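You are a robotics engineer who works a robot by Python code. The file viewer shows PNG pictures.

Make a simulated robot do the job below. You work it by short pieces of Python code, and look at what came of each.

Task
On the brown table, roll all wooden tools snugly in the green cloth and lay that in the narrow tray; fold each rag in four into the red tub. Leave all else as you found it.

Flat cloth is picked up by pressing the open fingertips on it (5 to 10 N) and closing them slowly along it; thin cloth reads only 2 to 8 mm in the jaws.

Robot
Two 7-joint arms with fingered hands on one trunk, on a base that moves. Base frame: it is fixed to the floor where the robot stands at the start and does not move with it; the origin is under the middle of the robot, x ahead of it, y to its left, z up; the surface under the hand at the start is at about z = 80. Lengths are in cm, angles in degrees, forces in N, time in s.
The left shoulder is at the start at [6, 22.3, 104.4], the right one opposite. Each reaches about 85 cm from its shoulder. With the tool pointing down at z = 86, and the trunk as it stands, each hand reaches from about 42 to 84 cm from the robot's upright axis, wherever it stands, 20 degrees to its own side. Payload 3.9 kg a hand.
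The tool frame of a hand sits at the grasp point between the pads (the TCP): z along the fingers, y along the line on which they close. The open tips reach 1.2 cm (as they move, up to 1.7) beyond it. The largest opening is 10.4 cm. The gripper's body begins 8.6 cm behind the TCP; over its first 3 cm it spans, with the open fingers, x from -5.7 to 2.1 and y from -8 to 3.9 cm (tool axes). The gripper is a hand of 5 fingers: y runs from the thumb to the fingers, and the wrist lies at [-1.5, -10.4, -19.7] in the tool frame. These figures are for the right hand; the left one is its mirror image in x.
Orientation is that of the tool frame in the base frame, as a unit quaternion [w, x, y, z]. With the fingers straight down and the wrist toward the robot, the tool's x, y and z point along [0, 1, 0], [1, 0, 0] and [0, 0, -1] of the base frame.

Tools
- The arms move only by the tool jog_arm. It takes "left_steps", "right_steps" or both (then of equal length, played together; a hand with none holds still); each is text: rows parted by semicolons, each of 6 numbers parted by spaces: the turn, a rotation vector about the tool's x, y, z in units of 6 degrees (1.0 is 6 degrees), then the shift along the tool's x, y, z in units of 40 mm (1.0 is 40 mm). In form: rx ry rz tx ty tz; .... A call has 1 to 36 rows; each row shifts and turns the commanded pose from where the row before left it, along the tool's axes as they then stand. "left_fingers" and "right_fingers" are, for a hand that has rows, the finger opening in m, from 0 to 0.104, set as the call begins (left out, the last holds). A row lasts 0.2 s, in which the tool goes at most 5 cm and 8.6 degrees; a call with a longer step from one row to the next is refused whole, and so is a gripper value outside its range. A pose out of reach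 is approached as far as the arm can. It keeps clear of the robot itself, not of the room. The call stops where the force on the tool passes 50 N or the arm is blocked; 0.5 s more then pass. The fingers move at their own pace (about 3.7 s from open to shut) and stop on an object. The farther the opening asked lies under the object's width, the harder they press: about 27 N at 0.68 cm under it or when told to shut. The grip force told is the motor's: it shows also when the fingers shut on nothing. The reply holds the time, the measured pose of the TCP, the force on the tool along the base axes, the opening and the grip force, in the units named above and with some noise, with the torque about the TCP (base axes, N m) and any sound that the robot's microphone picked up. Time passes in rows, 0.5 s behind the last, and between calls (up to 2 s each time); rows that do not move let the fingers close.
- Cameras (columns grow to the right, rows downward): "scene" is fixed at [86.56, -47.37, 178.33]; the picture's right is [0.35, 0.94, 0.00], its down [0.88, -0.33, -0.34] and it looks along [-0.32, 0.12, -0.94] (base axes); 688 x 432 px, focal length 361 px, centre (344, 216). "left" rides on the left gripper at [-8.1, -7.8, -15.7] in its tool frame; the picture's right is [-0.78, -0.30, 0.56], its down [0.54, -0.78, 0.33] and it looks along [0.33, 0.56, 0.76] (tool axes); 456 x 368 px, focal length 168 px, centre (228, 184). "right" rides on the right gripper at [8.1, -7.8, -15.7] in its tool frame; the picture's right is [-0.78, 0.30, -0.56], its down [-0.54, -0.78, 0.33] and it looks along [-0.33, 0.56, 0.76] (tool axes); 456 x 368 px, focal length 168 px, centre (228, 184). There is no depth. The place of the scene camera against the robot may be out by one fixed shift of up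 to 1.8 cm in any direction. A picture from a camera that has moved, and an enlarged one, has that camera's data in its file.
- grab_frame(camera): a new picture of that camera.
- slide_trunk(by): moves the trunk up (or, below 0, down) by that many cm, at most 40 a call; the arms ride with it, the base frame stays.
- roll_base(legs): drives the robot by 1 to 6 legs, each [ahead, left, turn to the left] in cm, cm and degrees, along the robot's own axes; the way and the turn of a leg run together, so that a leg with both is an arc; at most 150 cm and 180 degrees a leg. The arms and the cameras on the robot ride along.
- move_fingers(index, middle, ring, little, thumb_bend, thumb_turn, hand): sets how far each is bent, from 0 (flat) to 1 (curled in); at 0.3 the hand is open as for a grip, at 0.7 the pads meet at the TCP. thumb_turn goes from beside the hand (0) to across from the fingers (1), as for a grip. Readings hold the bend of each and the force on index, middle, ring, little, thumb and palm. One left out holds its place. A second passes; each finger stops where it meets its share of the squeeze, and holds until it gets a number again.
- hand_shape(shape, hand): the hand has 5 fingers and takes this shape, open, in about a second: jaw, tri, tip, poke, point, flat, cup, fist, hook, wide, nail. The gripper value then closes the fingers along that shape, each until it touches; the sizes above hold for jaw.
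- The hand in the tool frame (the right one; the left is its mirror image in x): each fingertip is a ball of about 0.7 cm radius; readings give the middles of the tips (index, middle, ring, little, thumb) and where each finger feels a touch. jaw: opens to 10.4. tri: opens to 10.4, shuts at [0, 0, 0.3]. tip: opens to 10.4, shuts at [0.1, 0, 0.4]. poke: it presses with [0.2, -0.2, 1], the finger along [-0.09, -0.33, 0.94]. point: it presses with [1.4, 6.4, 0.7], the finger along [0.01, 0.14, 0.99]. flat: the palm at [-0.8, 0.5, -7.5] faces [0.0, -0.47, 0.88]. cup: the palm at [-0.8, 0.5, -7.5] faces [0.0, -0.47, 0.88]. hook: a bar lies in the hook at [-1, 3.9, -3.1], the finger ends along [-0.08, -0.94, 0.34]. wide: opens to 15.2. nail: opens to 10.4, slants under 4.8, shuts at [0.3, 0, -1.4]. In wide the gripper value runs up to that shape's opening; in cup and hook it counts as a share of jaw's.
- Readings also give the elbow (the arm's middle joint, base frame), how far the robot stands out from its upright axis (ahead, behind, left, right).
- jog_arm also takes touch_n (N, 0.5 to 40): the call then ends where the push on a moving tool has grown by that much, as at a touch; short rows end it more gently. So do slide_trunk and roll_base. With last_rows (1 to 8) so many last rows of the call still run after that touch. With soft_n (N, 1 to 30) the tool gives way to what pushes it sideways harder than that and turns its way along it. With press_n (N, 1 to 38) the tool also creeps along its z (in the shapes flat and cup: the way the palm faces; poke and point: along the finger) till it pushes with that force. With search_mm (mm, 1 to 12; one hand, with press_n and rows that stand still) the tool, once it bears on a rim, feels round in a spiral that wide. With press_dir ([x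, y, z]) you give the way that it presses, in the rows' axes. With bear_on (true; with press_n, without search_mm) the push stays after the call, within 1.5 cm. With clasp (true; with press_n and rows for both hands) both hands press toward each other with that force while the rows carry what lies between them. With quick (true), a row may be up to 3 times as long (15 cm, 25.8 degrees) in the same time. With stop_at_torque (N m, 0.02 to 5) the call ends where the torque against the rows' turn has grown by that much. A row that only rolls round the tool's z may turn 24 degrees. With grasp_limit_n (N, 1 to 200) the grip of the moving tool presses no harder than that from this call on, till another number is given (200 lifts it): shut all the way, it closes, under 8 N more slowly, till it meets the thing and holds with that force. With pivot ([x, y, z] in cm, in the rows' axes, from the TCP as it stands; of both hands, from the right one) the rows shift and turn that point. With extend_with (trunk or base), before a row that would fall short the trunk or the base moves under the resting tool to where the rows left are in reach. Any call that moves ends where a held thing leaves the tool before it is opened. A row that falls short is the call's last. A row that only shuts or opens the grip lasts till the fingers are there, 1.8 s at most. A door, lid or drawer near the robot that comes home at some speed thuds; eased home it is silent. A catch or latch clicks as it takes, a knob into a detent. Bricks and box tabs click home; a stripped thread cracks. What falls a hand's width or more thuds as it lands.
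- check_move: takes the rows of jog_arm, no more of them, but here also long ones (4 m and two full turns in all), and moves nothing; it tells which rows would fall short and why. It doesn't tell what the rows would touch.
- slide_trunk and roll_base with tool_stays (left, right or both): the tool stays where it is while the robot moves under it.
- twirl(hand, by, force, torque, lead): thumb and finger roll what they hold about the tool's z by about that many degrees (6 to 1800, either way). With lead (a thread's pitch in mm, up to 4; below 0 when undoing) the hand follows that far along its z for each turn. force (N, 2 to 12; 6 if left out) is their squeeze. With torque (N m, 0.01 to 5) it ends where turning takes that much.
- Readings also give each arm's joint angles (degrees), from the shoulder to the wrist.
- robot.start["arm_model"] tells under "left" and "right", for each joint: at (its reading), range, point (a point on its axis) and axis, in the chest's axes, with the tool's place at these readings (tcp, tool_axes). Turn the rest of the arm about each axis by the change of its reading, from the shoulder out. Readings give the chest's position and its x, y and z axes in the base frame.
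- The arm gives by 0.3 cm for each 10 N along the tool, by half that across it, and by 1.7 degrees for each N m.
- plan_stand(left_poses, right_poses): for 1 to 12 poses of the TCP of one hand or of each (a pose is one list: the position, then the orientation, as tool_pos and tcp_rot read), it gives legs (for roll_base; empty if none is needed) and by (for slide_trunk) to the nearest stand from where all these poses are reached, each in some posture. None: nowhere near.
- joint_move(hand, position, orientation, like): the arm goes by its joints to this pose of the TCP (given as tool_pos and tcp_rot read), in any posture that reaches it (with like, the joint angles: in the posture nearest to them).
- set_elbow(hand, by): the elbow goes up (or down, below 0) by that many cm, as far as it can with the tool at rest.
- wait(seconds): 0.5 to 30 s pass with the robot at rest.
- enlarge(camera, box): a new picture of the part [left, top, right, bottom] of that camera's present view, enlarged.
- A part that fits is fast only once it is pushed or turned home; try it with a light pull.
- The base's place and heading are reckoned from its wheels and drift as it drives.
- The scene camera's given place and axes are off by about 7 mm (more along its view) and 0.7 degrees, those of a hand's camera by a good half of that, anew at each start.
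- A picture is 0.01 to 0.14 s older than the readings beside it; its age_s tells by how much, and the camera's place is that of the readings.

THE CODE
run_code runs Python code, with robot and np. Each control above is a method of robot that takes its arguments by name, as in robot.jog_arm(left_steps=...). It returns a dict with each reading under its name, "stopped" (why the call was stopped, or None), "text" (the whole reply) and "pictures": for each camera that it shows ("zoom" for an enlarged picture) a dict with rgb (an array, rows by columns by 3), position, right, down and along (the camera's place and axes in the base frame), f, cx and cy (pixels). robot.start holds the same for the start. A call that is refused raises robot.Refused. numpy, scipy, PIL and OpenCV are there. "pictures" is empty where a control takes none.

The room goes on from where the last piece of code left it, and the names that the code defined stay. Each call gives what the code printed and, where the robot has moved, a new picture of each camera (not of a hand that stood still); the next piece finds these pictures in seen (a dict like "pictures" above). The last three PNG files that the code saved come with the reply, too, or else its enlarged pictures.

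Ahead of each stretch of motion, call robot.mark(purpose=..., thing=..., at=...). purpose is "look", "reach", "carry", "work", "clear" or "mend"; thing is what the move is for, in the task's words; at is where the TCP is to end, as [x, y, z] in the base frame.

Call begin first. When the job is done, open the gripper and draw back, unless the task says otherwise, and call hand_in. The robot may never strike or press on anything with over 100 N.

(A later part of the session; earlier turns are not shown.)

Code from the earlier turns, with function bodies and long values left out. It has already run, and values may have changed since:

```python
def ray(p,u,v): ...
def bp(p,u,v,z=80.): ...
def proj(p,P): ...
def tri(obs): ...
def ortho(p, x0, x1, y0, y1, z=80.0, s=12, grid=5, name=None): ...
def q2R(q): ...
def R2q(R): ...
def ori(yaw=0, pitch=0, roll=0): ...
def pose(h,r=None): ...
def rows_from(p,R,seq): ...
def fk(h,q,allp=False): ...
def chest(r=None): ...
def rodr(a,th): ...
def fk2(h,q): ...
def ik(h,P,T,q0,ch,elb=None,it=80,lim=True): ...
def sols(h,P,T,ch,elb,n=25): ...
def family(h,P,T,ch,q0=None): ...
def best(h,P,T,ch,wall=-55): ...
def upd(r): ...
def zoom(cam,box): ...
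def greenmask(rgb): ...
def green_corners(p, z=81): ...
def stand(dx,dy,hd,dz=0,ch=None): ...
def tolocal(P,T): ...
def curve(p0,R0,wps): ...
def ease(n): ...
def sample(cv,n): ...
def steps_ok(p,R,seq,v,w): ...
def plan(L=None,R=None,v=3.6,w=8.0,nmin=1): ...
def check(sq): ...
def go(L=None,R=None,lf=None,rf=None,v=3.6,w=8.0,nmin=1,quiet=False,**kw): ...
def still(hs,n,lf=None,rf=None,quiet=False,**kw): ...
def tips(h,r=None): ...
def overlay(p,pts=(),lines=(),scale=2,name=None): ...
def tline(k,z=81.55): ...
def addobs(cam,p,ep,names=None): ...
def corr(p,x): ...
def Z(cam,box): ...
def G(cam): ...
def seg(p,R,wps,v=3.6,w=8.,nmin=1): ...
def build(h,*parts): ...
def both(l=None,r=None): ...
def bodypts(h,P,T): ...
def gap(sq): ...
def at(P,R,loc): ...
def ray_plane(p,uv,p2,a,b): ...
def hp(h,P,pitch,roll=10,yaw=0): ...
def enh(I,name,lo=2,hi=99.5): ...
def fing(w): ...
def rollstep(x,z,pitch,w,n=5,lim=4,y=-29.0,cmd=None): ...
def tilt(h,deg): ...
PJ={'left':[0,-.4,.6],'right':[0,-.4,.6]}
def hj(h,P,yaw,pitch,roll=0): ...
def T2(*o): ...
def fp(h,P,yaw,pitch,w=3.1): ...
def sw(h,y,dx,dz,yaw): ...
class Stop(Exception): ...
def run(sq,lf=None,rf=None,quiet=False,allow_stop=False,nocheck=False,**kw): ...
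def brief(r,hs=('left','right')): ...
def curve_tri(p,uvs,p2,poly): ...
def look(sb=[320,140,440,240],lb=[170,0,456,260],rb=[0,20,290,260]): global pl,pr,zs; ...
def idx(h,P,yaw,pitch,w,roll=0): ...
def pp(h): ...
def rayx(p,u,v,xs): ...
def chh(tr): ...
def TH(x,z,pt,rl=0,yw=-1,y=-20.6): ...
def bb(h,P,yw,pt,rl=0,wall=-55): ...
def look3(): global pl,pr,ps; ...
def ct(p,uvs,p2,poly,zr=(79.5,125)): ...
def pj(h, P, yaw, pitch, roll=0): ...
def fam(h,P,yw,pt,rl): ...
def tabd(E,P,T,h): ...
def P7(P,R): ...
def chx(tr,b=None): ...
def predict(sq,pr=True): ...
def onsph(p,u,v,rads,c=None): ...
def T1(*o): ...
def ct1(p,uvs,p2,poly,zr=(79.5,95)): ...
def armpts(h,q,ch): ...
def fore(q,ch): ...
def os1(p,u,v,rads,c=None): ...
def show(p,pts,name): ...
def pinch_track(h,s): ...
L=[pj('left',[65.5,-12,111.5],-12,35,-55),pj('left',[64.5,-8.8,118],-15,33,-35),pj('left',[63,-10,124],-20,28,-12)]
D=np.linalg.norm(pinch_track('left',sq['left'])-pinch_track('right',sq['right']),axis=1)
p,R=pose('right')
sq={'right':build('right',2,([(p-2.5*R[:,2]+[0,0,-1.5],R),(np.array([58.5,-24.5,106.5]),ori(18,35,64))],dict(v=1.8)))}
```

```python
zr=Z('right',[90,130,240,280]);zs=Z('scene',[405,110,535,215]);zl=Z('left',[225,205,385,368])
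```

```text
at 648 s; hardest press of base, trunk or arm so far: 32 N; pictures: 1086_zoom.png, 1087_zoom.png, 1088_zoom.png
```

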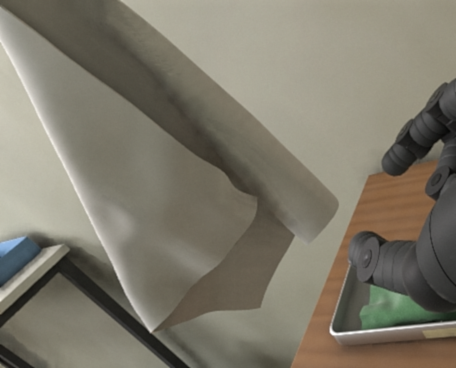

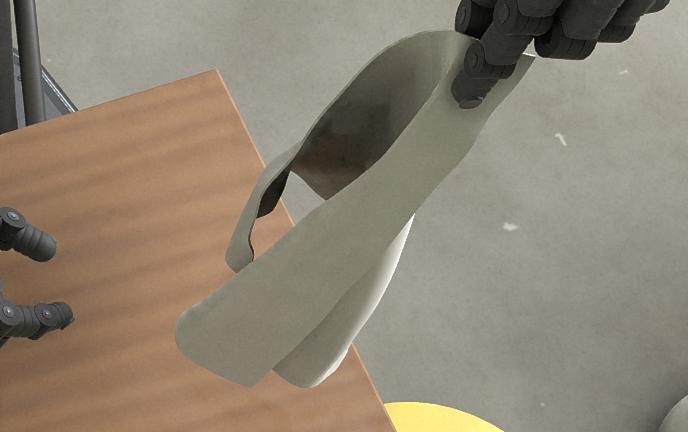

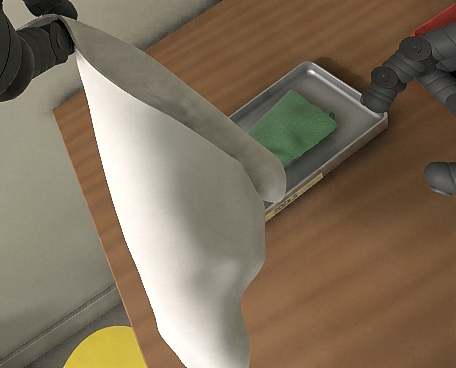

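```python
c=pp('left');print(c.round(1))
print('NL',T1((zr,257,197),(zs,254,262)),T1((zr,257,197),(zs,238,272)))
print('near edge',ct1(zr,[(257,197),(235,188),(225,175),(190,150),(130,105),(60,55)],zs,[(254,264),(250,237),(256,215),(268,185),(300,148),(340,100),(385,52),(440,32)],zr=(95,125)))
print('near edge (L)',ct1(zr,[(257,197),(235,188),(225,175),(190,150),(130,105),(60,55)],zl,[(80,55),(110,85),(180,125),(235,158),(250,180),(264,205),(265,260)],zr=(95,125)))
print('bottom',ct1(zr,[(256,205),(255,220),(240,242),(225,260),(195,285),(170,315),(153,333)],zs,[(254,264),(238,272),(226,260),(243,210),(268,165),(285,150),(292,172),(325,198)],zr=(95,125)))
print('bottom (L)',ct1(zr,[(256,205),(255,220),(240,242),(225,260),(195,285)],zl,[(264,205),(265,262),(246,288),(241,305),(250,345),(249,368)],zr=(95,125)))
print('lowest',os1(zr,261,308,[28,30,32],c))
print('far lobe',T1((zr,339,205),(zs,177,345)),'FR',os1(zs,250,387,[20,22],c))
```

```text
[ 63.1  -9.9 124.1]
NL ([61.62, -14.28, 106.37], [0.51, 0.51]) ([61.56, -14.87, 106.32], [0.08, 0.08])
near edge [([61.9, -14.6, 106.1], 36), ([61.3, -14.2, 107.5], 0), ([61.0, -14.5, 108.7], 0), ([60.3, -14.4, 111.1], 0), ([59.8, -13.6, 114.6], 0), ([59.6, -12.4, 118.1], 0)]
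near edge (L) [([61.6, -14.9, 106.2], 0), ([60.9, -14.6, 107.7], 0), ([61.0, -14.6, 108.7], 0), ([60.4, -14.3, 111.1], 0), ([60.1, -13.3, 114.6], 0), ([59.7, -12.2, 118.1], 0)]
bottom [([61.4, -14.7, 105.9], 2), ([60.9, -14.3, 105.1], 0), ([59.5, -13.8, 104.8], 0), ([58.5, -13.0, 104.5], 0), ([57.1, -11.5, 104.3], 0), ([55.8, -9.9, 103.6], 0), ([55.6, -7.3, 102.4], 0)]
bottom (L) [([60.8, -15.3, 106.3], 40), ([60.4, -14.9, 105.5], 12), ([59.5, -13.8, 104.8], 0), ([58.6, -12.9, 104.4], 0), ([57.8, -10.3, 103.6], 0)]
lowest [[61.5, -8.1, 96.2], [63.0, -5.9, 94.3], [64.3, -4.0, 92.7]]
far lobe ([63.27, -18.46, 103.1], [0.12, 0.12]) FR [[67.5, -16.8, 105.8], [66.8, -15.7, 103.2]]
at 648 s; hardest press of base, trunk or arm so far: 32 N; pictures: none, as the robot has not moved
```

```python
for P,o in (([64,-11,124],(-65,20,35)),([65,-11,123],(-65,25,40)),([64,-11,123],(-60,30,35))):
    sq=plan(L=[pj('left',P,*o)],w=5.5);print(P,o);predict(sq);print(check(sq)[:150],gap(sq))
```

```text
[64, -11, 124] (-65, 20, 35)
left n 14 err 0.0 margin 20.0 elb ymin 20.0 table 38.4 (now 38.3) end [ 83.  35. -41. 110.  63. -80. -11.] [ 47.  22. 117.]
every row is in reach (np.float64(20.0), 13)
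[65, -11, 123] (-65, 25, 40)
left n 14 err 0.0 margin 20.0 elb ymin 20.1 table 38.3 (now 38.3) end [ 79.  38. -42. 113.  61. -71. -15.] [ 46.  24. 115.]
every row is in reach (np.float64(19.4), 13)
[64, -11, 123] (-60, 30, 35)
left n 13 err 0.0 margin 20.0 elb ymin 20.1 table 38.3 (now 38.3) end [ 76.  39. -40. 116.  59. -70.  -8.] [ 45.  24. 114.]
every row is in reach (np.float64(19.2), 12)
at 649 s; hardest press of base, trunk or arm so far: 32 N; pictures: scene
```

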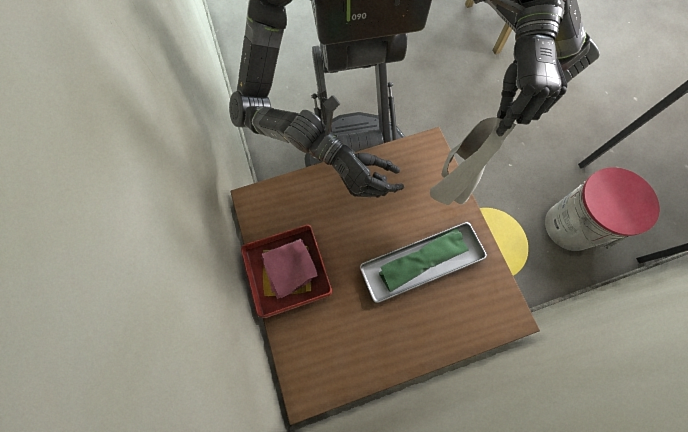

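```python
robot.mark(purpose='work',thing='grey rag',at=[65,-11,123.5])
sq=plan(L=[pj('left',[65,-11,123],-65,22,40)],w=5.5)
run(sq)
look3()
```

```text
t 652.6 stopped: None {'hardest press of base, trunk or arm so far': '32 N'}
  left pos [64.66, -11.35, 123.48] F [0.5, 0.4, -0.4] w 0.0 gf 11.9 ff [0.0, 0.0, 0.0, 0.1, 0.0, 0.1] elb [45.8, 23.2, 115.8] q [81, 38, -43, 112, 60, -74, -13]
at 653 s; hardest press of base, trunk or arm so far: 32 N; pictures: scene, left, a.png, b.png
```

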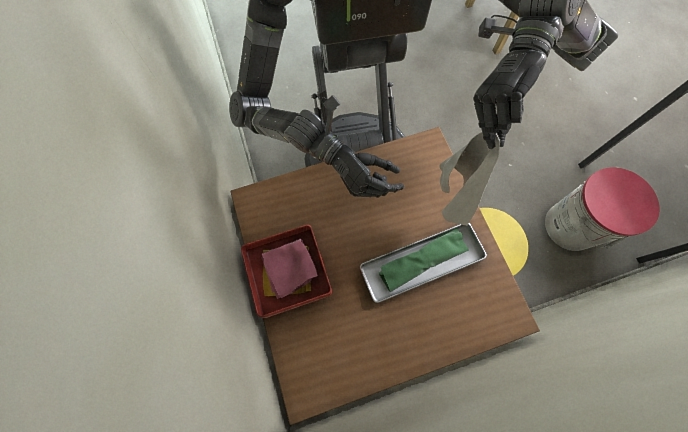

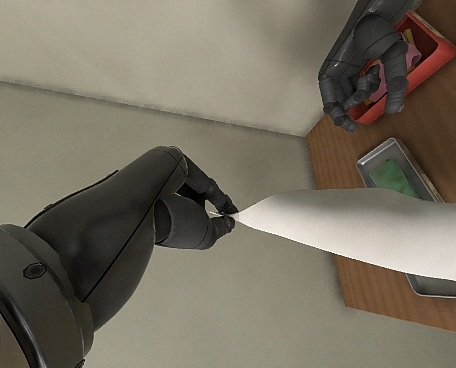

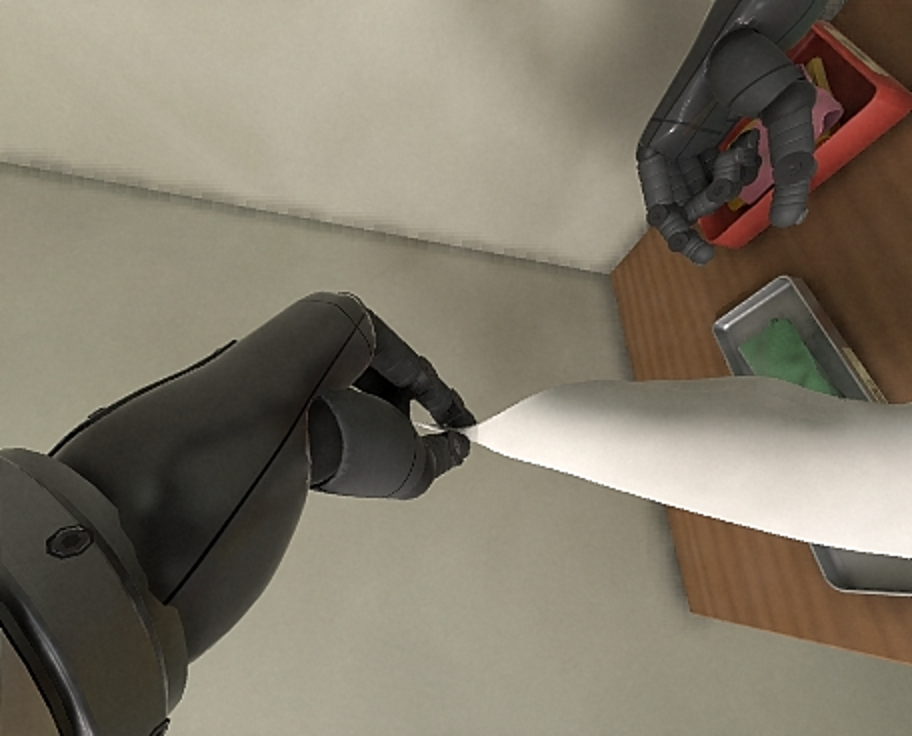

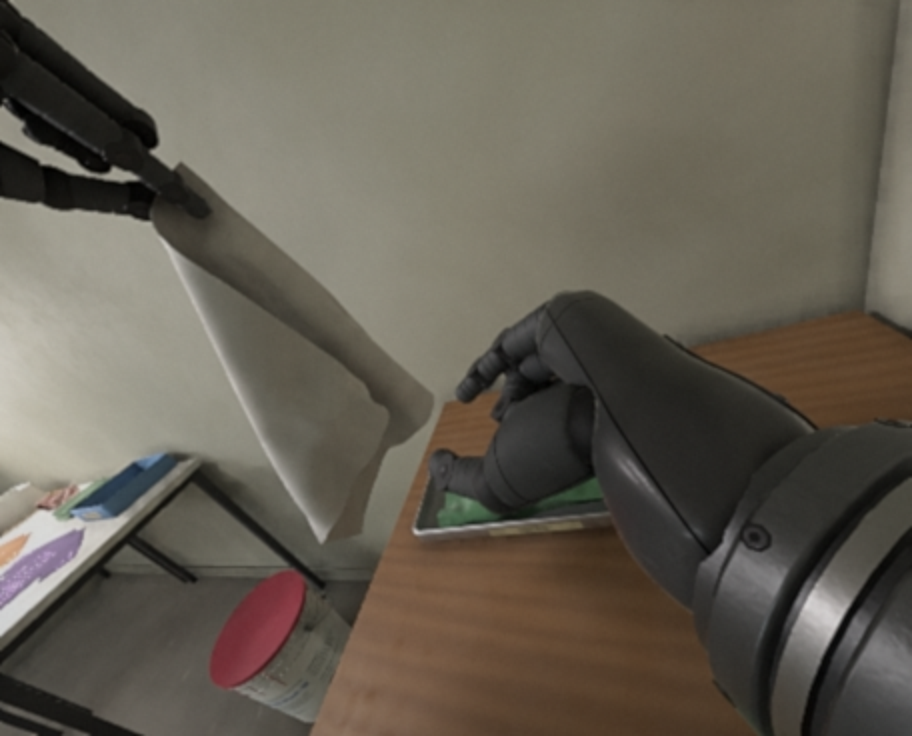

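```python
zr=Z('right',[110,140,250,280]);zs=Z('scene',[415,130,535,230])
```

```text
at 655 s; hardest press of base, trunk or arm so far: 32 N; pictures: 1099_zoom.png, 1100_zoom.png
```

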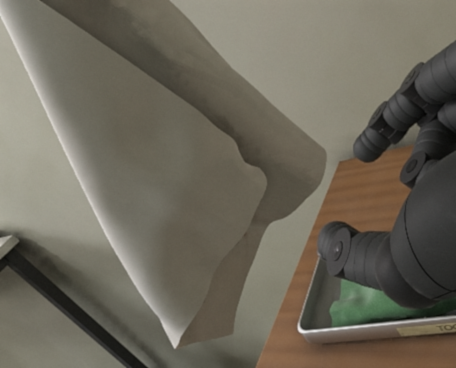

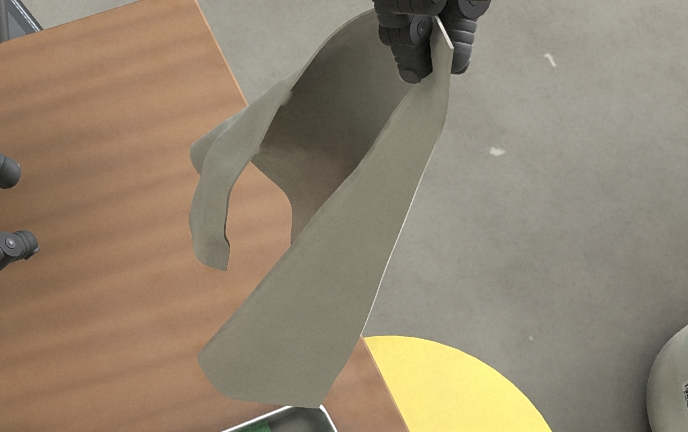

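```python
c=pp('left');print(c.round(1))
print('NL',T1((zr,262,168),(zs,228,270)))
E1=ct1(zr,[(262,168),(246,162),(236,143),(190,108),(120,58),(60,15)],zs,[(228,270),(229,250),(225,230),(231,190),(255,155),(275,110),(293,87),(330,40),(372,10)],zr=(95,125));print('near edge',E1)
E2=ct1(zr,[(266,178),(266,192),(250,225),(232,250),(215,272),(200,305),(178,345)],zs,[(228,270),(200,260),(190,230),(194,195),(200,177),(190,155),(195,143)],zr=(95,125));print('bottom',E2)
print('far lobe',T1((zr,325,158),(zs,198,360)),'FR',os1(zs,320,408,[19,20.5,22],c))
E3=ct1(zr,[(322,178),(300,205),(285,217),(268,223)],zs,[(198,360),(240,310),(291,247)],zr=(95,125));print(E3)
print([os1(zr,u,v,[21,23,25],c) for u,v in ((300,205),(268,223))])
for P,o in (([64,-11,123],(-115,22,40)),([63,-11,123],(-125,22,40)),([62,-11,123],(-135,22,40)),([62,-11,123],(-145,15,35))):
    sq=plan(L=[pj('left',P,*o)],w=5.5);print(P,o);predict(sq);print(check(sq)[:150],gap(sq))
```

```text
[ 65.  -11.  122.9]
NL ([64.92, -15.13, 104.63], [0.18, 0.18])
near edge [([65.0, -15.3, 104.5], 14), ([64.4, -15.0, 105.7], 0), ([64.1, -15.5, 107.3], 0), ([62.8, -15.4, 110.8], 0), ([61.8, -14.5, 114.9], 0), ([61.4, -13.5, 117.8], 0)]
bottom [([63.8, -16.1, 104.5], 4), ([63.6, -15.7, 103.6], 2), ([61.5, -15.1, 103.0], 0), ([60.1, -14.1, 102.6], 0), ([59.0, -13.2, 102.2], 0), ([57.3, -12.6, 101.5], 0), ([55.7, -11.1, 100.4], 14)]
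far lobe ([68.16, -17.64, 102.12], [0.17, 0.17]) FR [[73.3, -14.7, 106.3], [73.0, -13.7, 104.2], [72.6, -12.9, 102.4]]
[([67.8, -17.0, 100.7], 1), ([66.6, -14.9, 99.6], 0), ([65.9, -13.6, 99.4], 0), ([65.3, -12.5, 99.6], 0)]
[[[61.0, -19.5, 104.1], [65.6, -15.7, 100.4], [68.3, -13.5, 98.3]], [[61.4, -16.4, 102.9], [64.9, -13.0, 100.0], [67.2, -10.7, 98.0]]]
[64, -11, 123] (-115, 22, 40)
left n 11 err 0.0 margin 32.0 elb ymin 21.4 table 39.6 (now 41.9) end [ 78.  33. -33.  83. 111. -83. -77.] [ 47.  21. 114.]
every row is in reach (np.float64(19.3), 3)
[63, -11, 123] (-125, 22, 40)
left n 13 err 0.0 margin 24.0 elb ymin 19.9 table 39.4 (now 41.9) end [ 80.  30. -32.  76. 117. -91. -85.] [ 47.  20. 115.]
every row is in reach (np.float64(19.2), 12)
[62, -11, 123] (-135, 22, 40)
left n 15 err 0.0 margin 16.0 elb ymin 18.1 table 39.3 (now 41.9) end [ 82.  27. -32.  69. 121. -99. -91.] [ 48.  18. 116.]
every row is in reach (np.float64(19.1), 14)
[62, -11, 123] (-145, 15, 35)
left n 16 err 0.0 margin 7.0 elb ymin 15.7 table 40.6 (now 41.9) end [  88.   23.  -36.   61.  120. -108.  -94.] [ 49.  16. 119.]
every row is in reach (np.float64(19.1), 15)
at 655 s; hardest press of base, trunk or arm so far: 32 N; pictures: scene
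```

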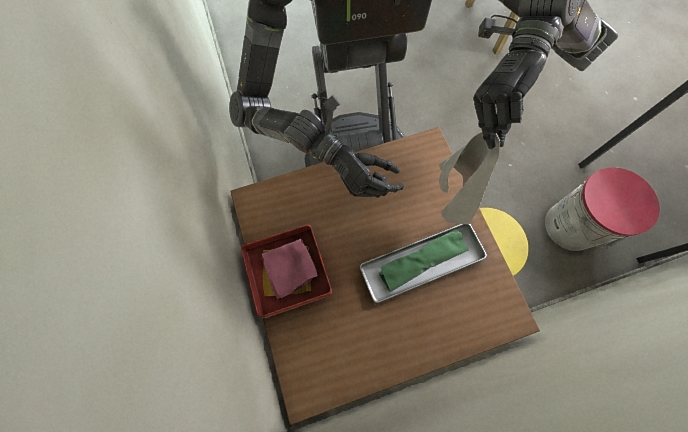

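```python
for P,o in (([65,-12,123],(-118,40,40)),([65,-13,123],(-122,40,42)),([65,-13,123],(-125,38,45))):
    sq=plan(L=[pj('left',P,*o)],w=5.0);print(P,o);predict(sq);print(check(sq)[:150],gap(sq))
ch=chest()
for yw in (30,45,60,70):
    print(yw,fam('right',(61,-13,105.5),yw,35,64)[:4])
```

```text
[65, -12, 123] (-118, 40, 40)
left n 15 err 0.0 margin 22.0 elb ymin 17.3 table 36.7 (now 41.9) end [ 77.  25. -28.  64. 123. -93. -92.] [ 48.  17. 113.]
every row is in reach (np.float64(19.2), 14)
[65, -13, 123] (-122, 40, 42)
left n 16 err 0.0 margin 19.0 elb ymin 15.8 table 36.5 (now 41.9) end [ 78.  23. -28.  60. 124. -96. -96.] [ 48.  16. 114.]
every row is in reach (np.float64(18.6), 15)
[65, -13, 123] (-125, 38, 45)
left n 17 err 0.0 margin 18.0 elb ymin 15.7 table 36.7 (now 41.9) end [  79.   23.  -29.   59.  124.  -97. -100.] [ 48.  16. 114.]
every row is in reach (np.float64(18.6), 16)
30 [(0, 16, [24, -33, 91]), (15, 27, [25, -39, 91]), (30, 37, [26, -45, 94]), (45, 39, [27, -50, 97])]
45 [(0, 17, [28, -34, 93]), (15, 27, [28, -40, 94]), (30, 36, [29, -45, 96]), (45, 44, [30, -49, 99])]
60 [(0, 16, [32, -35, 96]), (15, 25, [32, -39, 97]), (30, 33, [32, -44, 99]), (45, 40, [33, -47, 101])]
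70 [(0, 15, [35, -35, 99]), (15, 23, [35, -38, 100]), (30, 29, [35, -42, 101]), (45, 35, [35, -45, 104])]
at 655 s; hardest press of base, trunk or arm so far: 32 N; pictures: scene
```

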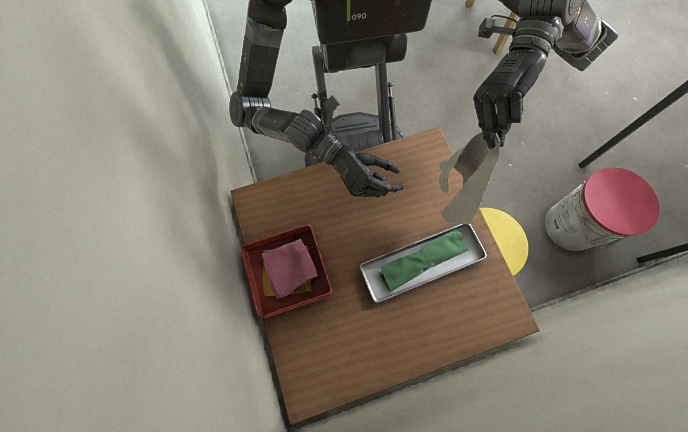

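```python
robot.mark(purpose='work',thing='grey rag',at=[64,-10,123.5])
sq=plan(L=[pj('left',[64,-10,123],-120,40,42)],w=5.0)
run(sq)
look3()
```

```text
t 658.3 stopped: None {'hardest press of base, trunk or arm so far': '32 N'}
  left pos [63.6, -9.63, 123.58] F [-0.5, -0.2, 0.4] w 0.0 gf 11.8 ff [0.0, 0.0, 0.0, 0.0, 0.0, 0.1] elb [47.2, 18.2, 112.5] q [75, 27, -24, 66, 125, -96, -93]
at 658 s; hardest press of base, trunk or arm so far: 32 N; pictures: scene, left, a.png, b.png
```

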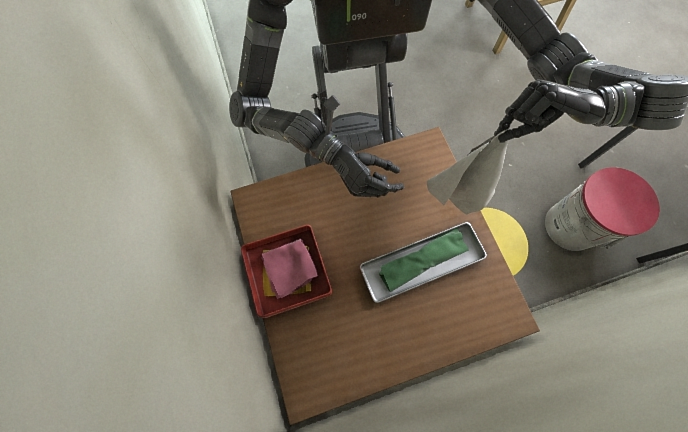

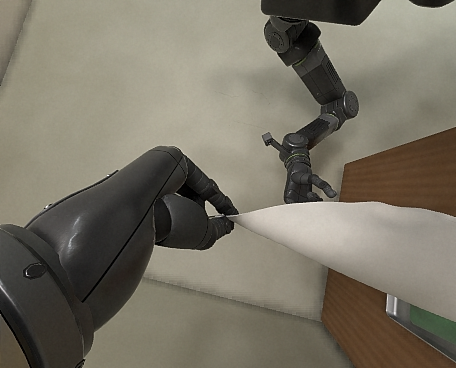

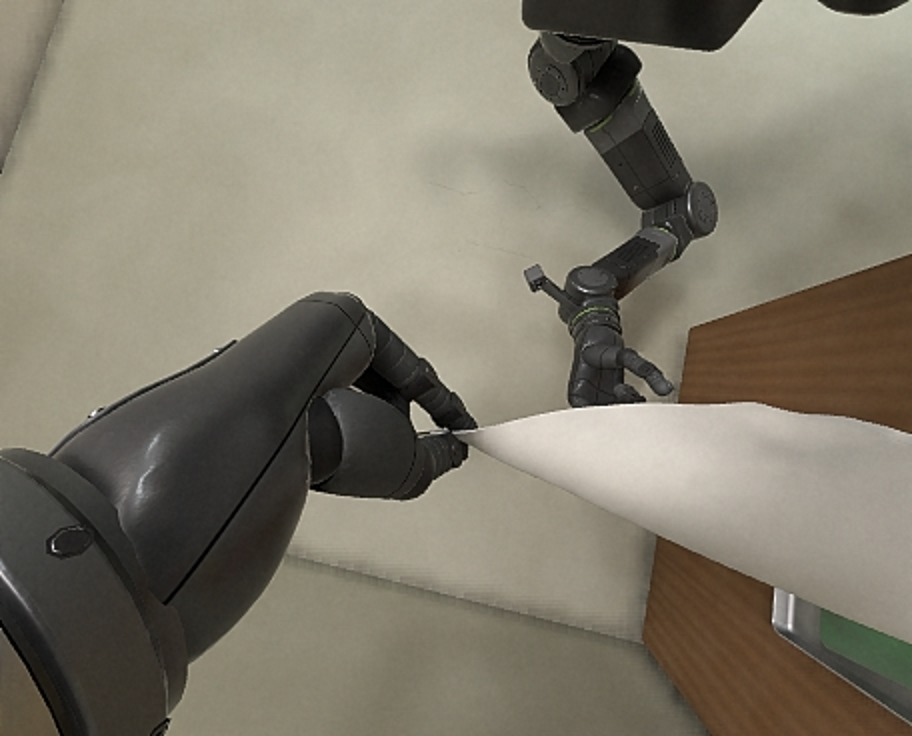

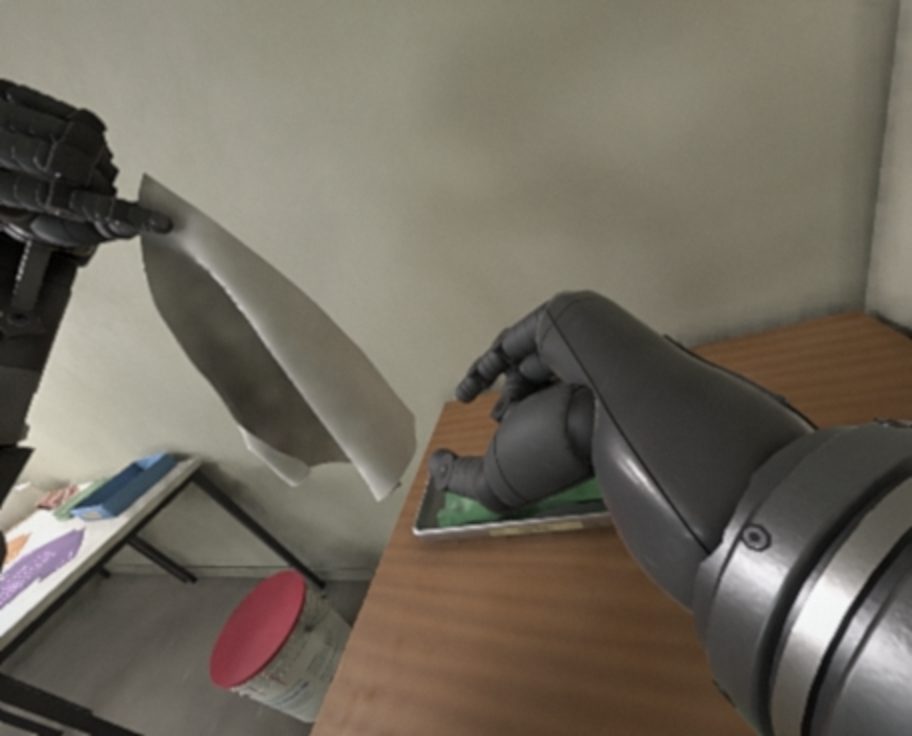

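```python
zr=Z('right',[100,160,220,265]);zs=Z('scene',[410,125,530,225]);zl=Z('left',[340,170,456,330])
```

```text
at 659 s; hardest press of base, trunk or arm so far: 32 N; pictures: 1116_zoom.png, 1117_zoom.png, 1118_zoom.png
```

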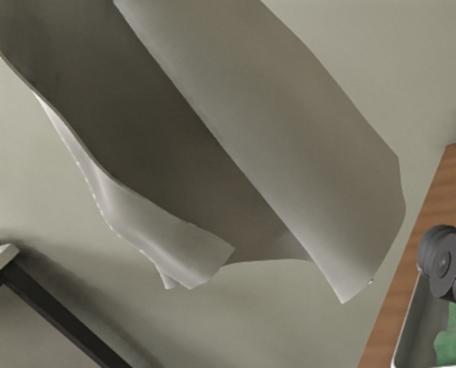

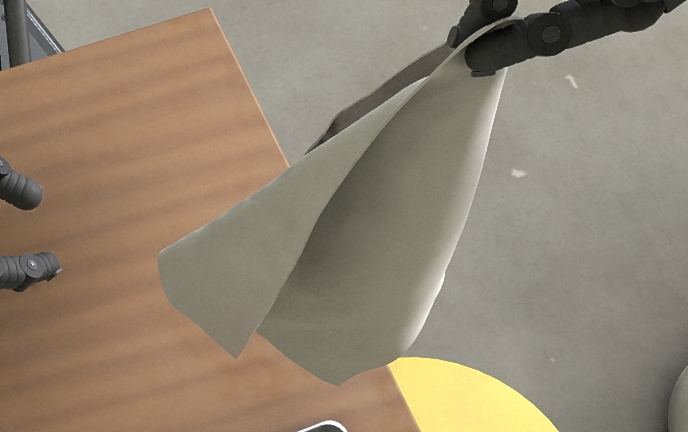

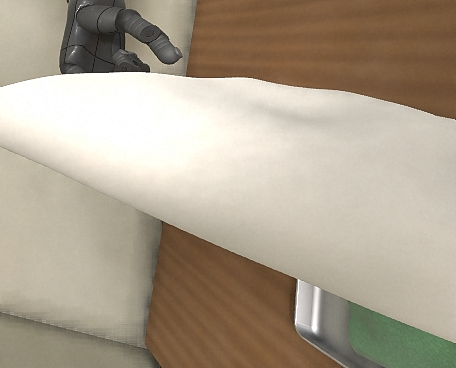

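```python
c=pp('left');print(c.round(1))
E1=ct1(zr,[(0,55),(35,90),(70,128),(110,175),(150,200),(190,222),(236,248)],zs,[(445,45),(390,83),(345,112),(333,120),(328,135),(305,153),(285,172)],zr=(95,125));print('near edge',E1,[np.linalg.norm(np.array(e[0])-c).round(1) for e in E1])
E1=ct1(zr,[(0,55),(35,90),(70,128),(110,175),(150,200),(190,222),(236,248)],zl,[(0,88),(60,73),(150,74),(250,78),(300,87),(360,92),(456,120)],zr=(95,125));print('near edge L',E1,[np.linalg.norm(np.array(e[0])-c).round(1) for e in E1])
print('NL',os1(zr,236,248,[18.3,18.8,19.3,19.8],c))
def osn(p,u,v,rads,c):
    o,d=ray(p,u,v);d=d/np.linalg.norm(d);out=[]
    for rr in rads:
        b=d@(o-c);D=b*b-((o-c)@(o-c)-rr*rr)
        out.append(None if D<0 else [(o+d*(-b+s*np.sqrt(D))).round(1).tolist() for s in (-1,1)])
    return out
print(osn(zr,236,248,[18.3,18.8,19.3],c))
print('b1',osn(zr,210,280,[19.5,20.2],c),'b2',osn(zr,190,290,[20,21,22],c))
print('far lobe',T1((zr,343,302),(zs,160,255)),'FR',T1((zr,399,157),(zs,236,358)))
print(zr['position'])
```

```text
[ 64.   -9.9 123. ]
near edge [([60.5, -7.5, 115.8], 0), ([60.2, -8.1, 114.0], 0), ([59.9, -8.6, 112.2], 0), ([59.4, -9.2, 109.8], 0), ([59.7, -9.7, 108.0], 0), ([59.7, -10.6, 106.4], 0), ([60.1, -11.2, 104.1], 52)] [np.float64(8.4), np.float64(10.0), np.float64(11.7), np.float64(14.0), np.float64(15.6), np.float64(17.2), np.float64(19.4)]
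near edge L [([60.5, -7.6, 115.8], 0), ([60.1, -8.3, 114.1], 0), ([59.8, -8.8, 112.2], 0), ([59.4, -9.3, 109.9], 0), ([59.1, -10.5, 108.4], 0), ([58.9, -11.9, 107.0], 0), ([58.6, -13.4, 105.4], 0)] [np.float64(8.4), np.float64(9.9), np.float64(11.7), np.float64(13.9), np.float64(15.4), np.float64(16.9), np.float64(18.8)]
NL [None, [58.9, -13.0, 105.2], [60.1, -11.3, 104.2], [60.9, -10.2, 103.5]]
[None, [[55.8, -17.4, 107.9], [58.9, -13.0, 105.2]], [[54.6, -19.1, 108.9], [60.1, -11.3, 104.2]]]
b1 [[[54.0, -18.0, 108.4], [57.9, -11.7, 104.6]], [[52.8, -20.0, 109.5], [59.1, -9.8, 103.4]]] b2 [[[52.7, -19.2, 109.4], [58.3, -9.6, 103.9]], [[51.5, -21.3, 110.6], [59.5, -7.5, 102.7]], [[50.5, -23.0, 111.6], [60.5, -5.8, 101.7]]]
far lobe ([59.57, -16.05, 100.44], [0.68, 0.68]) FR ([67.25, -16.22, 102.11], [0.1, 0.1])
[ 44.83428152 -32.78357736 117.1839649 ]
at 659 s; hardest press of base, trunk or arm so far: 32 N; pictures: none, as the robot has not moved
```

```python
print('fold',ct1(zr,[(150,50),(200,118),(250,185),(300,243),(343,302)],zs,[(428,78),(310,153),(230,210),(160,255),(158,275)],zr=(95,125)))
ch=chest()
for o in ((10,18,56),(15,22,56),(20,30,56)):
    T=ori(*o);print(o,T[:,1].round(2),T[:,2].round(2),fam('right',(58.6,-10.3,106),*o)[:4])
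    P=at(np.array([58.6,-10,105.8]),T,np.array([0,-.3,.55]))
    sq=plan(R=[(P-6.5*T[:,2]-.8*T[:,1],T),(P,T)]);predict(sq);print(gap(sq),check(sq)[:120])
```

```text
fold [([62.0, -12.7, 113.4], 1), ([61.4, -13.2, 110.2], 0), ([60.8, -13.8, 106.8], 0), ([60.2, -14.6, 103.6], 1), ([59.6, -15.2, 100.4], 1)]
(10, 18, 56) [ 0.98 -0.09  0.17] [ 0.17  0.83 -0.53] [(0, 12, [25, -31, 91]), (15, 23, [27, -37, 92]), (30, 30, [28, -43, 94]), (45, 30, [30, -48, 98])]
right n 6 err 0.0 margin 22.0 elb ymin -50.0 table 16.2 (now 19.7) end [ 39.  11. -37. 113.  34. -61.  66.] [ 28. -43.  94.]
(np.float64(12.2), 4) every row is in reach
(15, 22, 56) [ 0.98 -0.06  0.21] [ 0.16  0.84 -0.52] [(0, 13, [25, -31, 91]), (15, 24, [26, -38, 92]), (30, 30, [28, -43, 94]), (45, 30, [30, -48, 98])]
right n 6 err 0.0 margin 23.0 elb ymin -50.0 table 16.2 (now 19.7) end [ 38.  11. -37. 113.  36. -58.  63.] [ 28. -43.  94.]
(np.float64(12.2), 4) every row is in reach
(20, 30, 56) [ 0.96 -0.09  0.28] [ 0.22  0.85 -0.48] [(0, 14, [23, -31, 90]), (15, 25, [25, -38, 91]), (30, 29, [27, -44, 93]), (45, 29, [29, -48, 97])]
right n 6 err 0.0 margin 22.0 elb ymin -49.9 table 15.9 (now 19.7) end [ 34.  10. -36. 114.  31. -54.  62.] [ 26. -42.  93.]
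(np.float64(12.5), 4) every row is in reach
at 659 s; hardest press of base, trunk or arm so far: 32 N; pictures: scene
```

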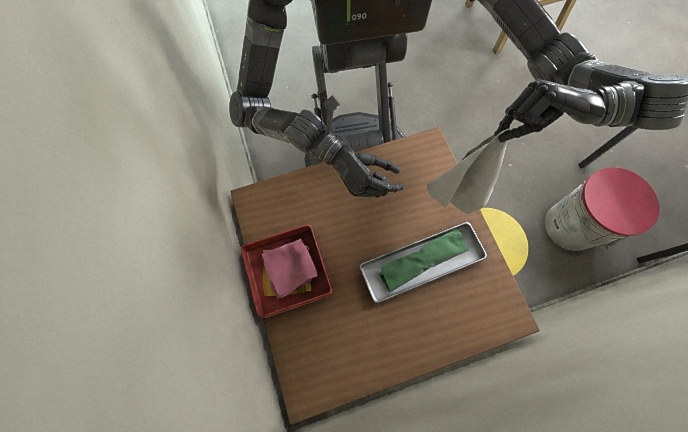

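```python
T=ori(5,18,56);tg=np.array([58.6,-10,105.8]);P=at(tg,T,np.array([0,-.3,.55]))
robot.mark(purpose='reach',thing='second corner of the grey rag',at=P.round(1).tolist())
zr0=zr
sq=plan(R=[(P-9*T[:,2]-.8*T[:,1]+[0,0,-1.5],ori(10,24,59)),(P-5*T[:,2]-.5*T[:,1],T)],v=2.0,w=5)
predict(sq)
run(sq,rf=2.6)
print(tips('right')[[0,4]].round(1))
zr=Z('right',[130,160,270,290]);zs=Z('scene',[400,120,520,220]);zl=Z('left',[330,150,456,300])
```

```text
right n 8 err 0.0 margin 18.0 elb ymin -50.2 table 16.5 (now 19.7) end [ 38.  13. -32. 122.  32. -69.  71.] [ 27. -44.  94.]
t 661.7 stopped: None {'hardest press of base, trunk or arm so far': '32 N'}
  right pos [57.04, -14.56, 108.7] F [-1.1, 0.1, -0.9] w 2.65 gf 0.0 ff [0.1, 0.0, 0.0, 0.0, 0.0, 0.0] elb [27.6, -44.9, 94.5] q [38, 14, -33, 122, 32, -69, 72]
[[ 59.1 -14.6 108.8]
 [ 55.  -14.  108.1]]
at 662 s; hardest press of base, trunk or arm so far: 32 N; pictures: scene, right, 1125_zoom.png, 1126_zoom.png, 1127_zoom.png
```

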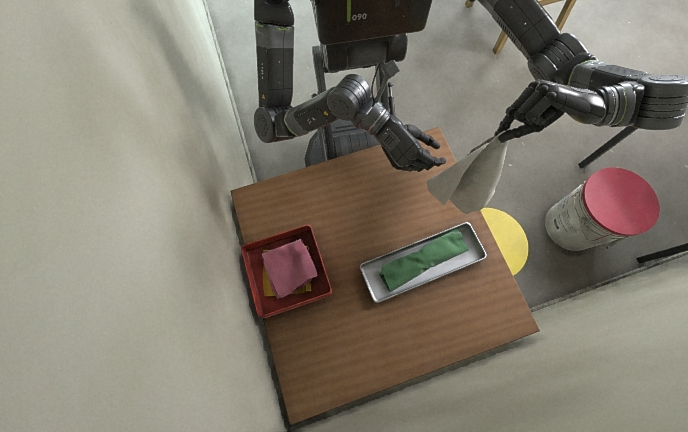

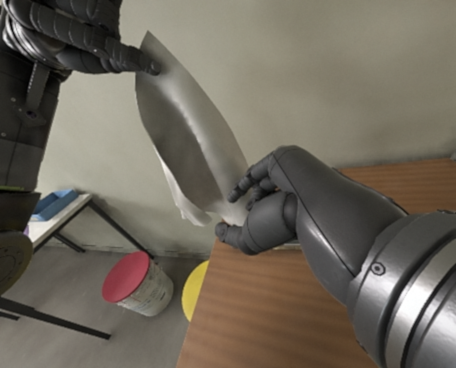

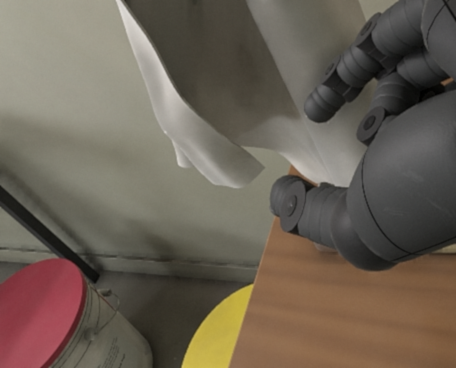

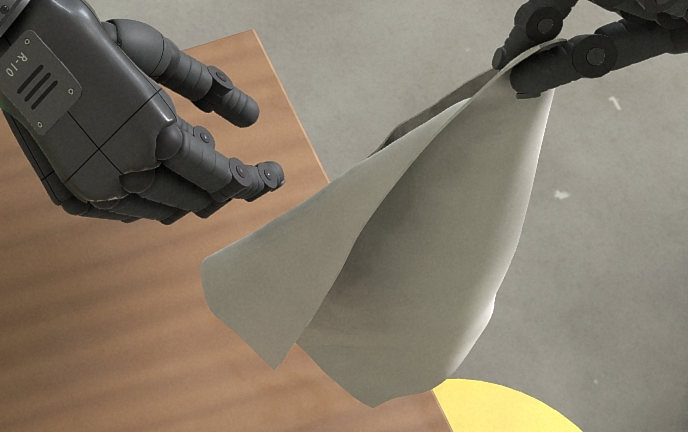

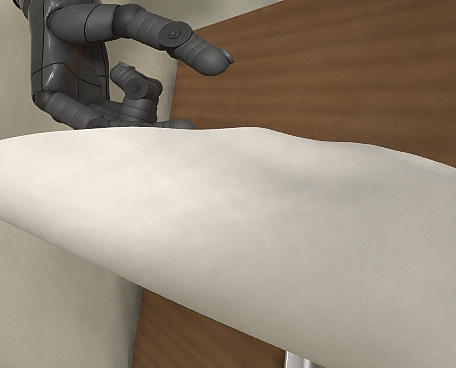

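```python
print(zr['position'].round(1),zr0['position'].round(1))
print('NL',T1((zr,265,168),(zr0,236,248)))
print('near edge',ct1(zr,[(265,168),(240,146),(205,122),(180,95),(155,50),(135,15)],zr0,[(0,55),(35,90),(70,128),(110,175),(150,200),(190,222),(236,248)],zr=(95,125)))
print('near edge S',ct1(zr,[(180,95),(155,50),(135,15)],zs,[(495,68),(445,100),(398,127),(385,143),(368,158)],zr=(95,125)))
print('bottom',ct1(zr,[(255,178),(240,188),(215,184),(195,167)],zr0,[(236,248),(210,280),(190,290),(175,280),(160,272)],zr=(95,125)))
print('knee',T1((zr,165,131),(zr0,110,228)), T1((zr,180,166),(zr0,167,290)))
print(osn(zr,265,168,[18.8,19.3,19.8],pp('left')))
```

```text
[ 45.1 -21.4 122.2] [ 44.8 -32.8 117.2]
NL ([61.0, -9.47, 102.96], [0.37, 0.37])
near edge [([60.9, -9.2, 102.6], 32), ([63.5, -6.3, 101.6], 0), ([63.3, -5.0, 104.1], 0), ([61.6, -6.1, 108.1], 0), ([61.1, -6.7, 111.5], 0), ([61.0, -6.9, 113.6], 0)]
near edge S [([59.2, -8.2, 110.1], 0), ([59.8, -7.9, 112.4], 0), ([60.2, -7.6, 114.0], 0)]
bottom [([59.8, -9.1, 103.0], 0), ([58.6, -8.9, 103.8], 0), ([60.6, -5.5, 101.5], 1), ([65.0, -0.3, 97.8], 0)]
knee ([60.27, -4.96, 106.7], [0.01, 0.01]) ([62.28, -1.65, 100.7], [0.38, 0.38])
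[[[48.2, -19.0, 118.3], [59.0, -10.7, 104.9]], [[47.7, -19.4, 119.0], [59.5, -10.3, 104.3]], [[47.2, -19.8, 119.6], [60.0, -9.9, 103.6]]]
at 662 s; hardest press of base, trunk or arm so far: 32 N; pictures: none, as the robot has not moved
```

```python
zrA,zsA,zlA=zr,zs,zl
zr=Z('right',[130,160,270,290]);zs=Z('scene',[400,120,520,220]);zl=Z('left',[330,150,456,300])
print([np.abs(a['rgb'].astype(int)-b['rgb']).max(axis=2).__gt__(40).sum() for a,b in ((zr,zrA),(zs,zsA),(zl,zlA))],zl['position'].round(1))
```

```text
[np.int64(0), np.int64(63), np.int64(0)] [ 62.4   8.8 123.5]
at 662 s; hardest press of base, trunk or arm so far: 32 N; pictures: 1129_zoom.png, 1130_zoom.png, 1131_zoom.png
```

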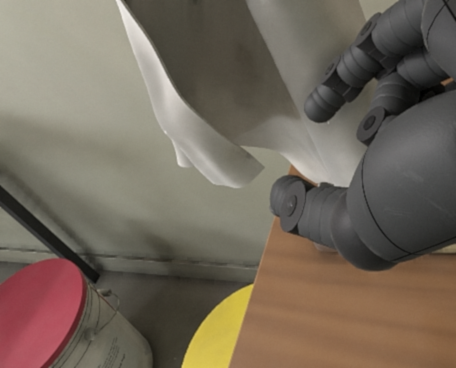

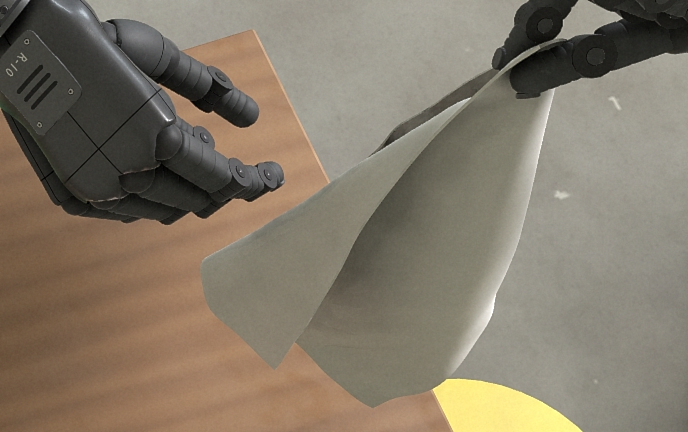

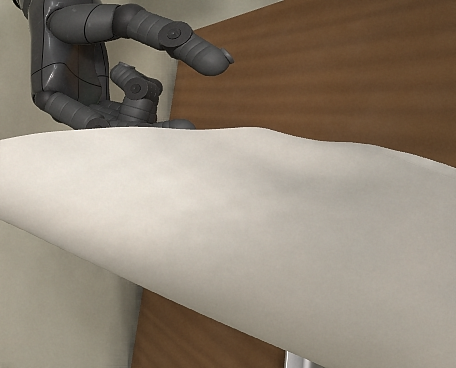

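```python
uv=[(122,0),(135,17),(156,52),(166,74),(180,95),(205,122),(240,146),(265,168)]
a=ct1(zr,uv,zs,[(495,68),(445,100),(398,127),(388,135),(384,146),(368,158),(352,170),(335,185)],zr=(95,125));print(a)
sil=[(0,140),(60,131),(120,127),(200,130),(255,127),(290,136),(330,142),(365,143),(456,167)]
print(ct1(zr,uv,zl,sil,zr=(95,125)))
print('outer',ct1(zr,[(165,131),(195,167),(215,184),(240,188),(200,140),(225,165)],zl,sil,zr=(95,125)))
print('fold',ct1(zr,[(250,10),(275,60),(300,110)],zs,[(470,99),(368,160),(280,215),(202,263)],zr=(95,125)))
pts=[(59,-10.7,104.9),(59.5,-10.3,104.3),(60,-9.9,103.6)]
show(zs,pts,'a.png');show(zl,pts,'b.png')
```

```text
[([60.4, -7.3, 114.8], 0), ([60.2, -7.5, 113.9], 0), ([59.8, -7.9, 112.3], 0), ([59.5, -8.0, 111.2], 0), ([59.2, -8.2, 110.1], 0), ([59.3, -8.6, 108.2], 0), ([59.3, -9.7, 106.3], 0), ([59.2, -10.5, 104.6], 29)]
[([60.3, -7.4, 114.8], 1), ([60.1, -7.6, 114.0], 0), ([59.8, -7.9, 112.3], 0), ([59.5, -8.0, 111.2], 0), ([59.2, -8.3, 110.1], 0), ([59.1, -8.8, 108.3], 0), ([58.9, -10.1, 106.8], 0), ([58.7, -10.9, 105.3], 0)]
outer [([59.4, -5.9, 107.6], 0), ([59.3, -6.3, 104.7], 8), ([59.0, -7.1, 103.6], 16), ([59.0, -8.6, 103.3], 0), ([59.2, -7.8, 107.1], 0), ([58.8, -8.7, 105.4], 0)]
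fold [([61.4, -12.2, 112.7], 1), ([60.9, -12.6, 110.2], 1), ([60.3, -13.1, 107.5], 0)]
at 662 s; hardest press of base, trunk or arm so far: 32 N; pictures: a.png, b.png
```

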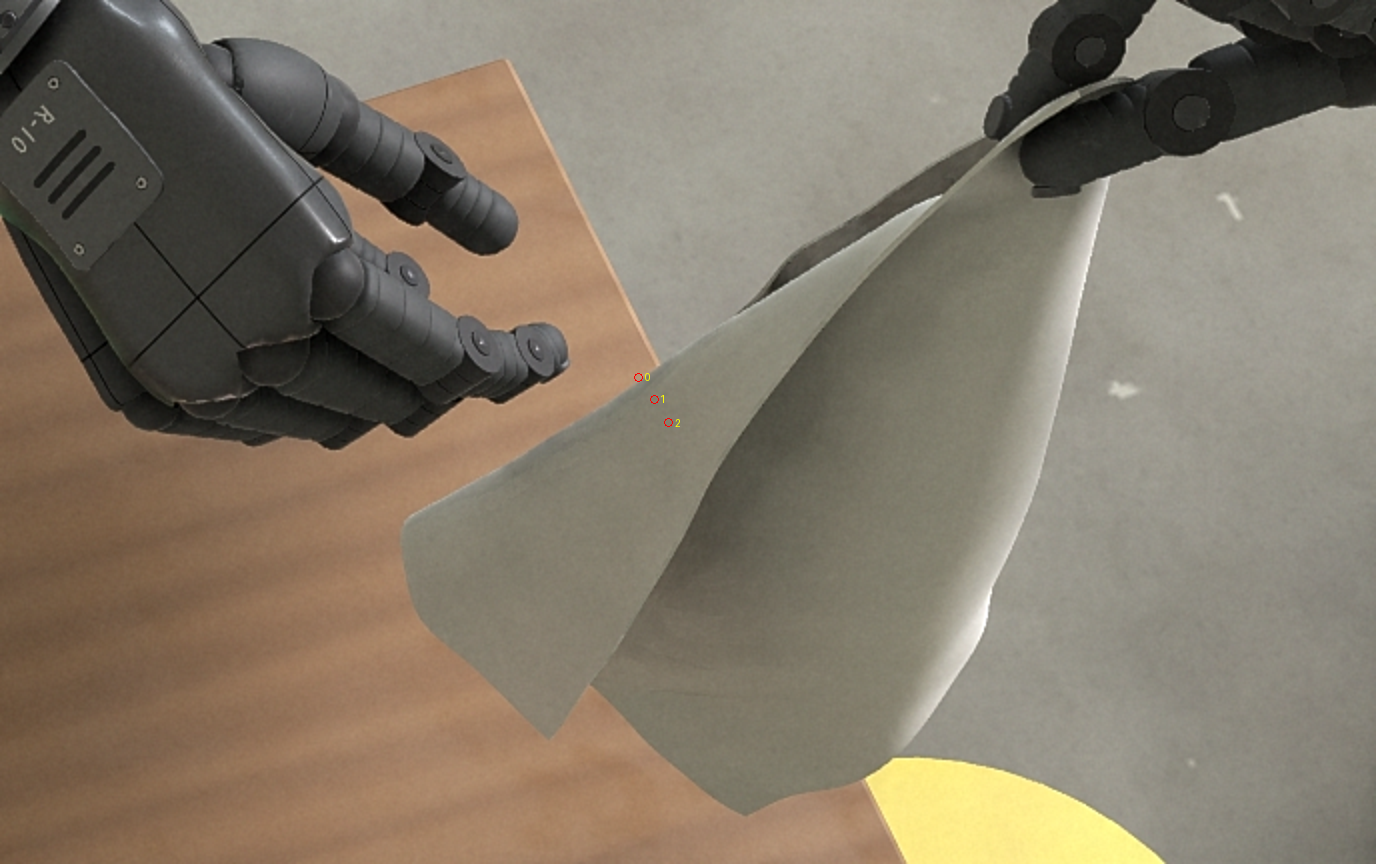

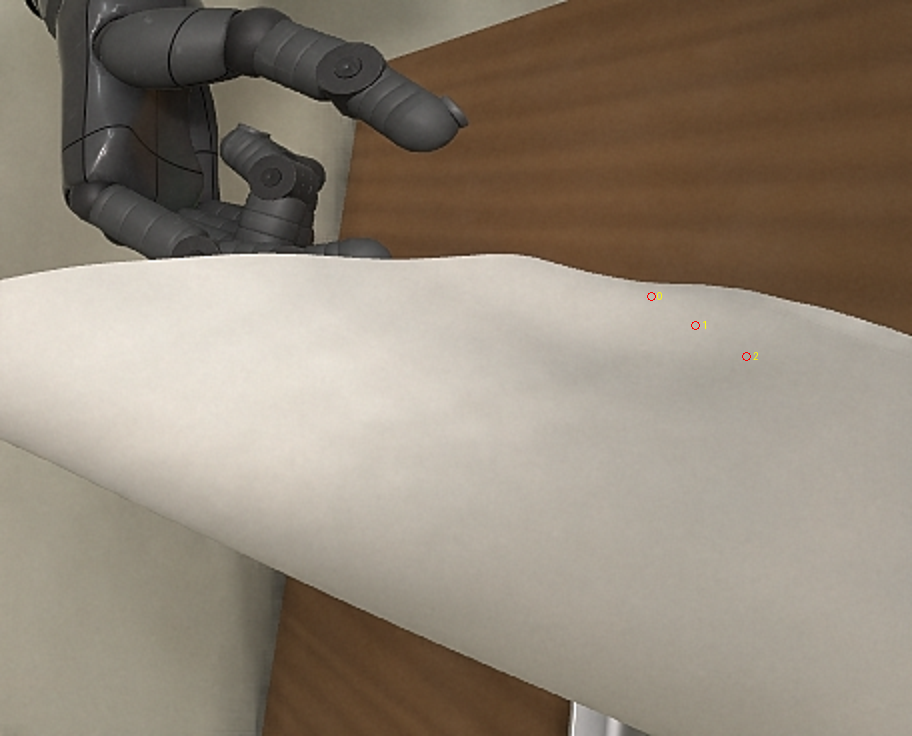

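```python
T=ori(-4,30,47);tg=np.array([58.9,-8.4,105.15]);P=at(tg,T,np.array([0,-.3,.55]))
robot.mark(purpose='reach',thing='second corner of the grey rag',at=P.round(1).tolist())
sq=plan(R=[(P-3.2*T[:,2]+[0,-.3,0],T),(P,T)],v=1.3,w=4)
predict(sq);print(gap(sq),check(sq)[:100])
run(sq)
print(tips('right')[[0,4]].round(1))
zr=Z('right',[170,160,270,260]);zs=Z('scene',[410,130,510,210]);zl=Z('left',[370,170,456,270])
```

```text
right n 13 err 0.0 margin 18.0 elb ymin -44.7 table 14.9 (now 16.6) end [ 35.   1. -50. 118. -12. -74.  83.] [ 28. -37.  93.]
(np.float64(12.3), 9) every row is in reach
t 664.8 stopped: None {'hardest press of base, trunk or arm so far': '32 N'}
  right pos [58.8, -8.86, 105.63] F [-0.3, -0.4, -0.7] w 2.65 gf 0.1 ff [0.1, 0.1, 0.1, 0.0, 0.1, 0.1] elb [30.2, -40.4, 95.2] q [43, 6, -57, 118, -9, -77, 93]
[[ 60.7  -9.5 106.1]
 [ 57.1  -7.8 104.7]]
at 665 s; hardest press of base, trunk or arm so far: 32 N; pictures: scene, right, 1135_zoom.png, 1136_zoom.png, 1137_zoom.png
```

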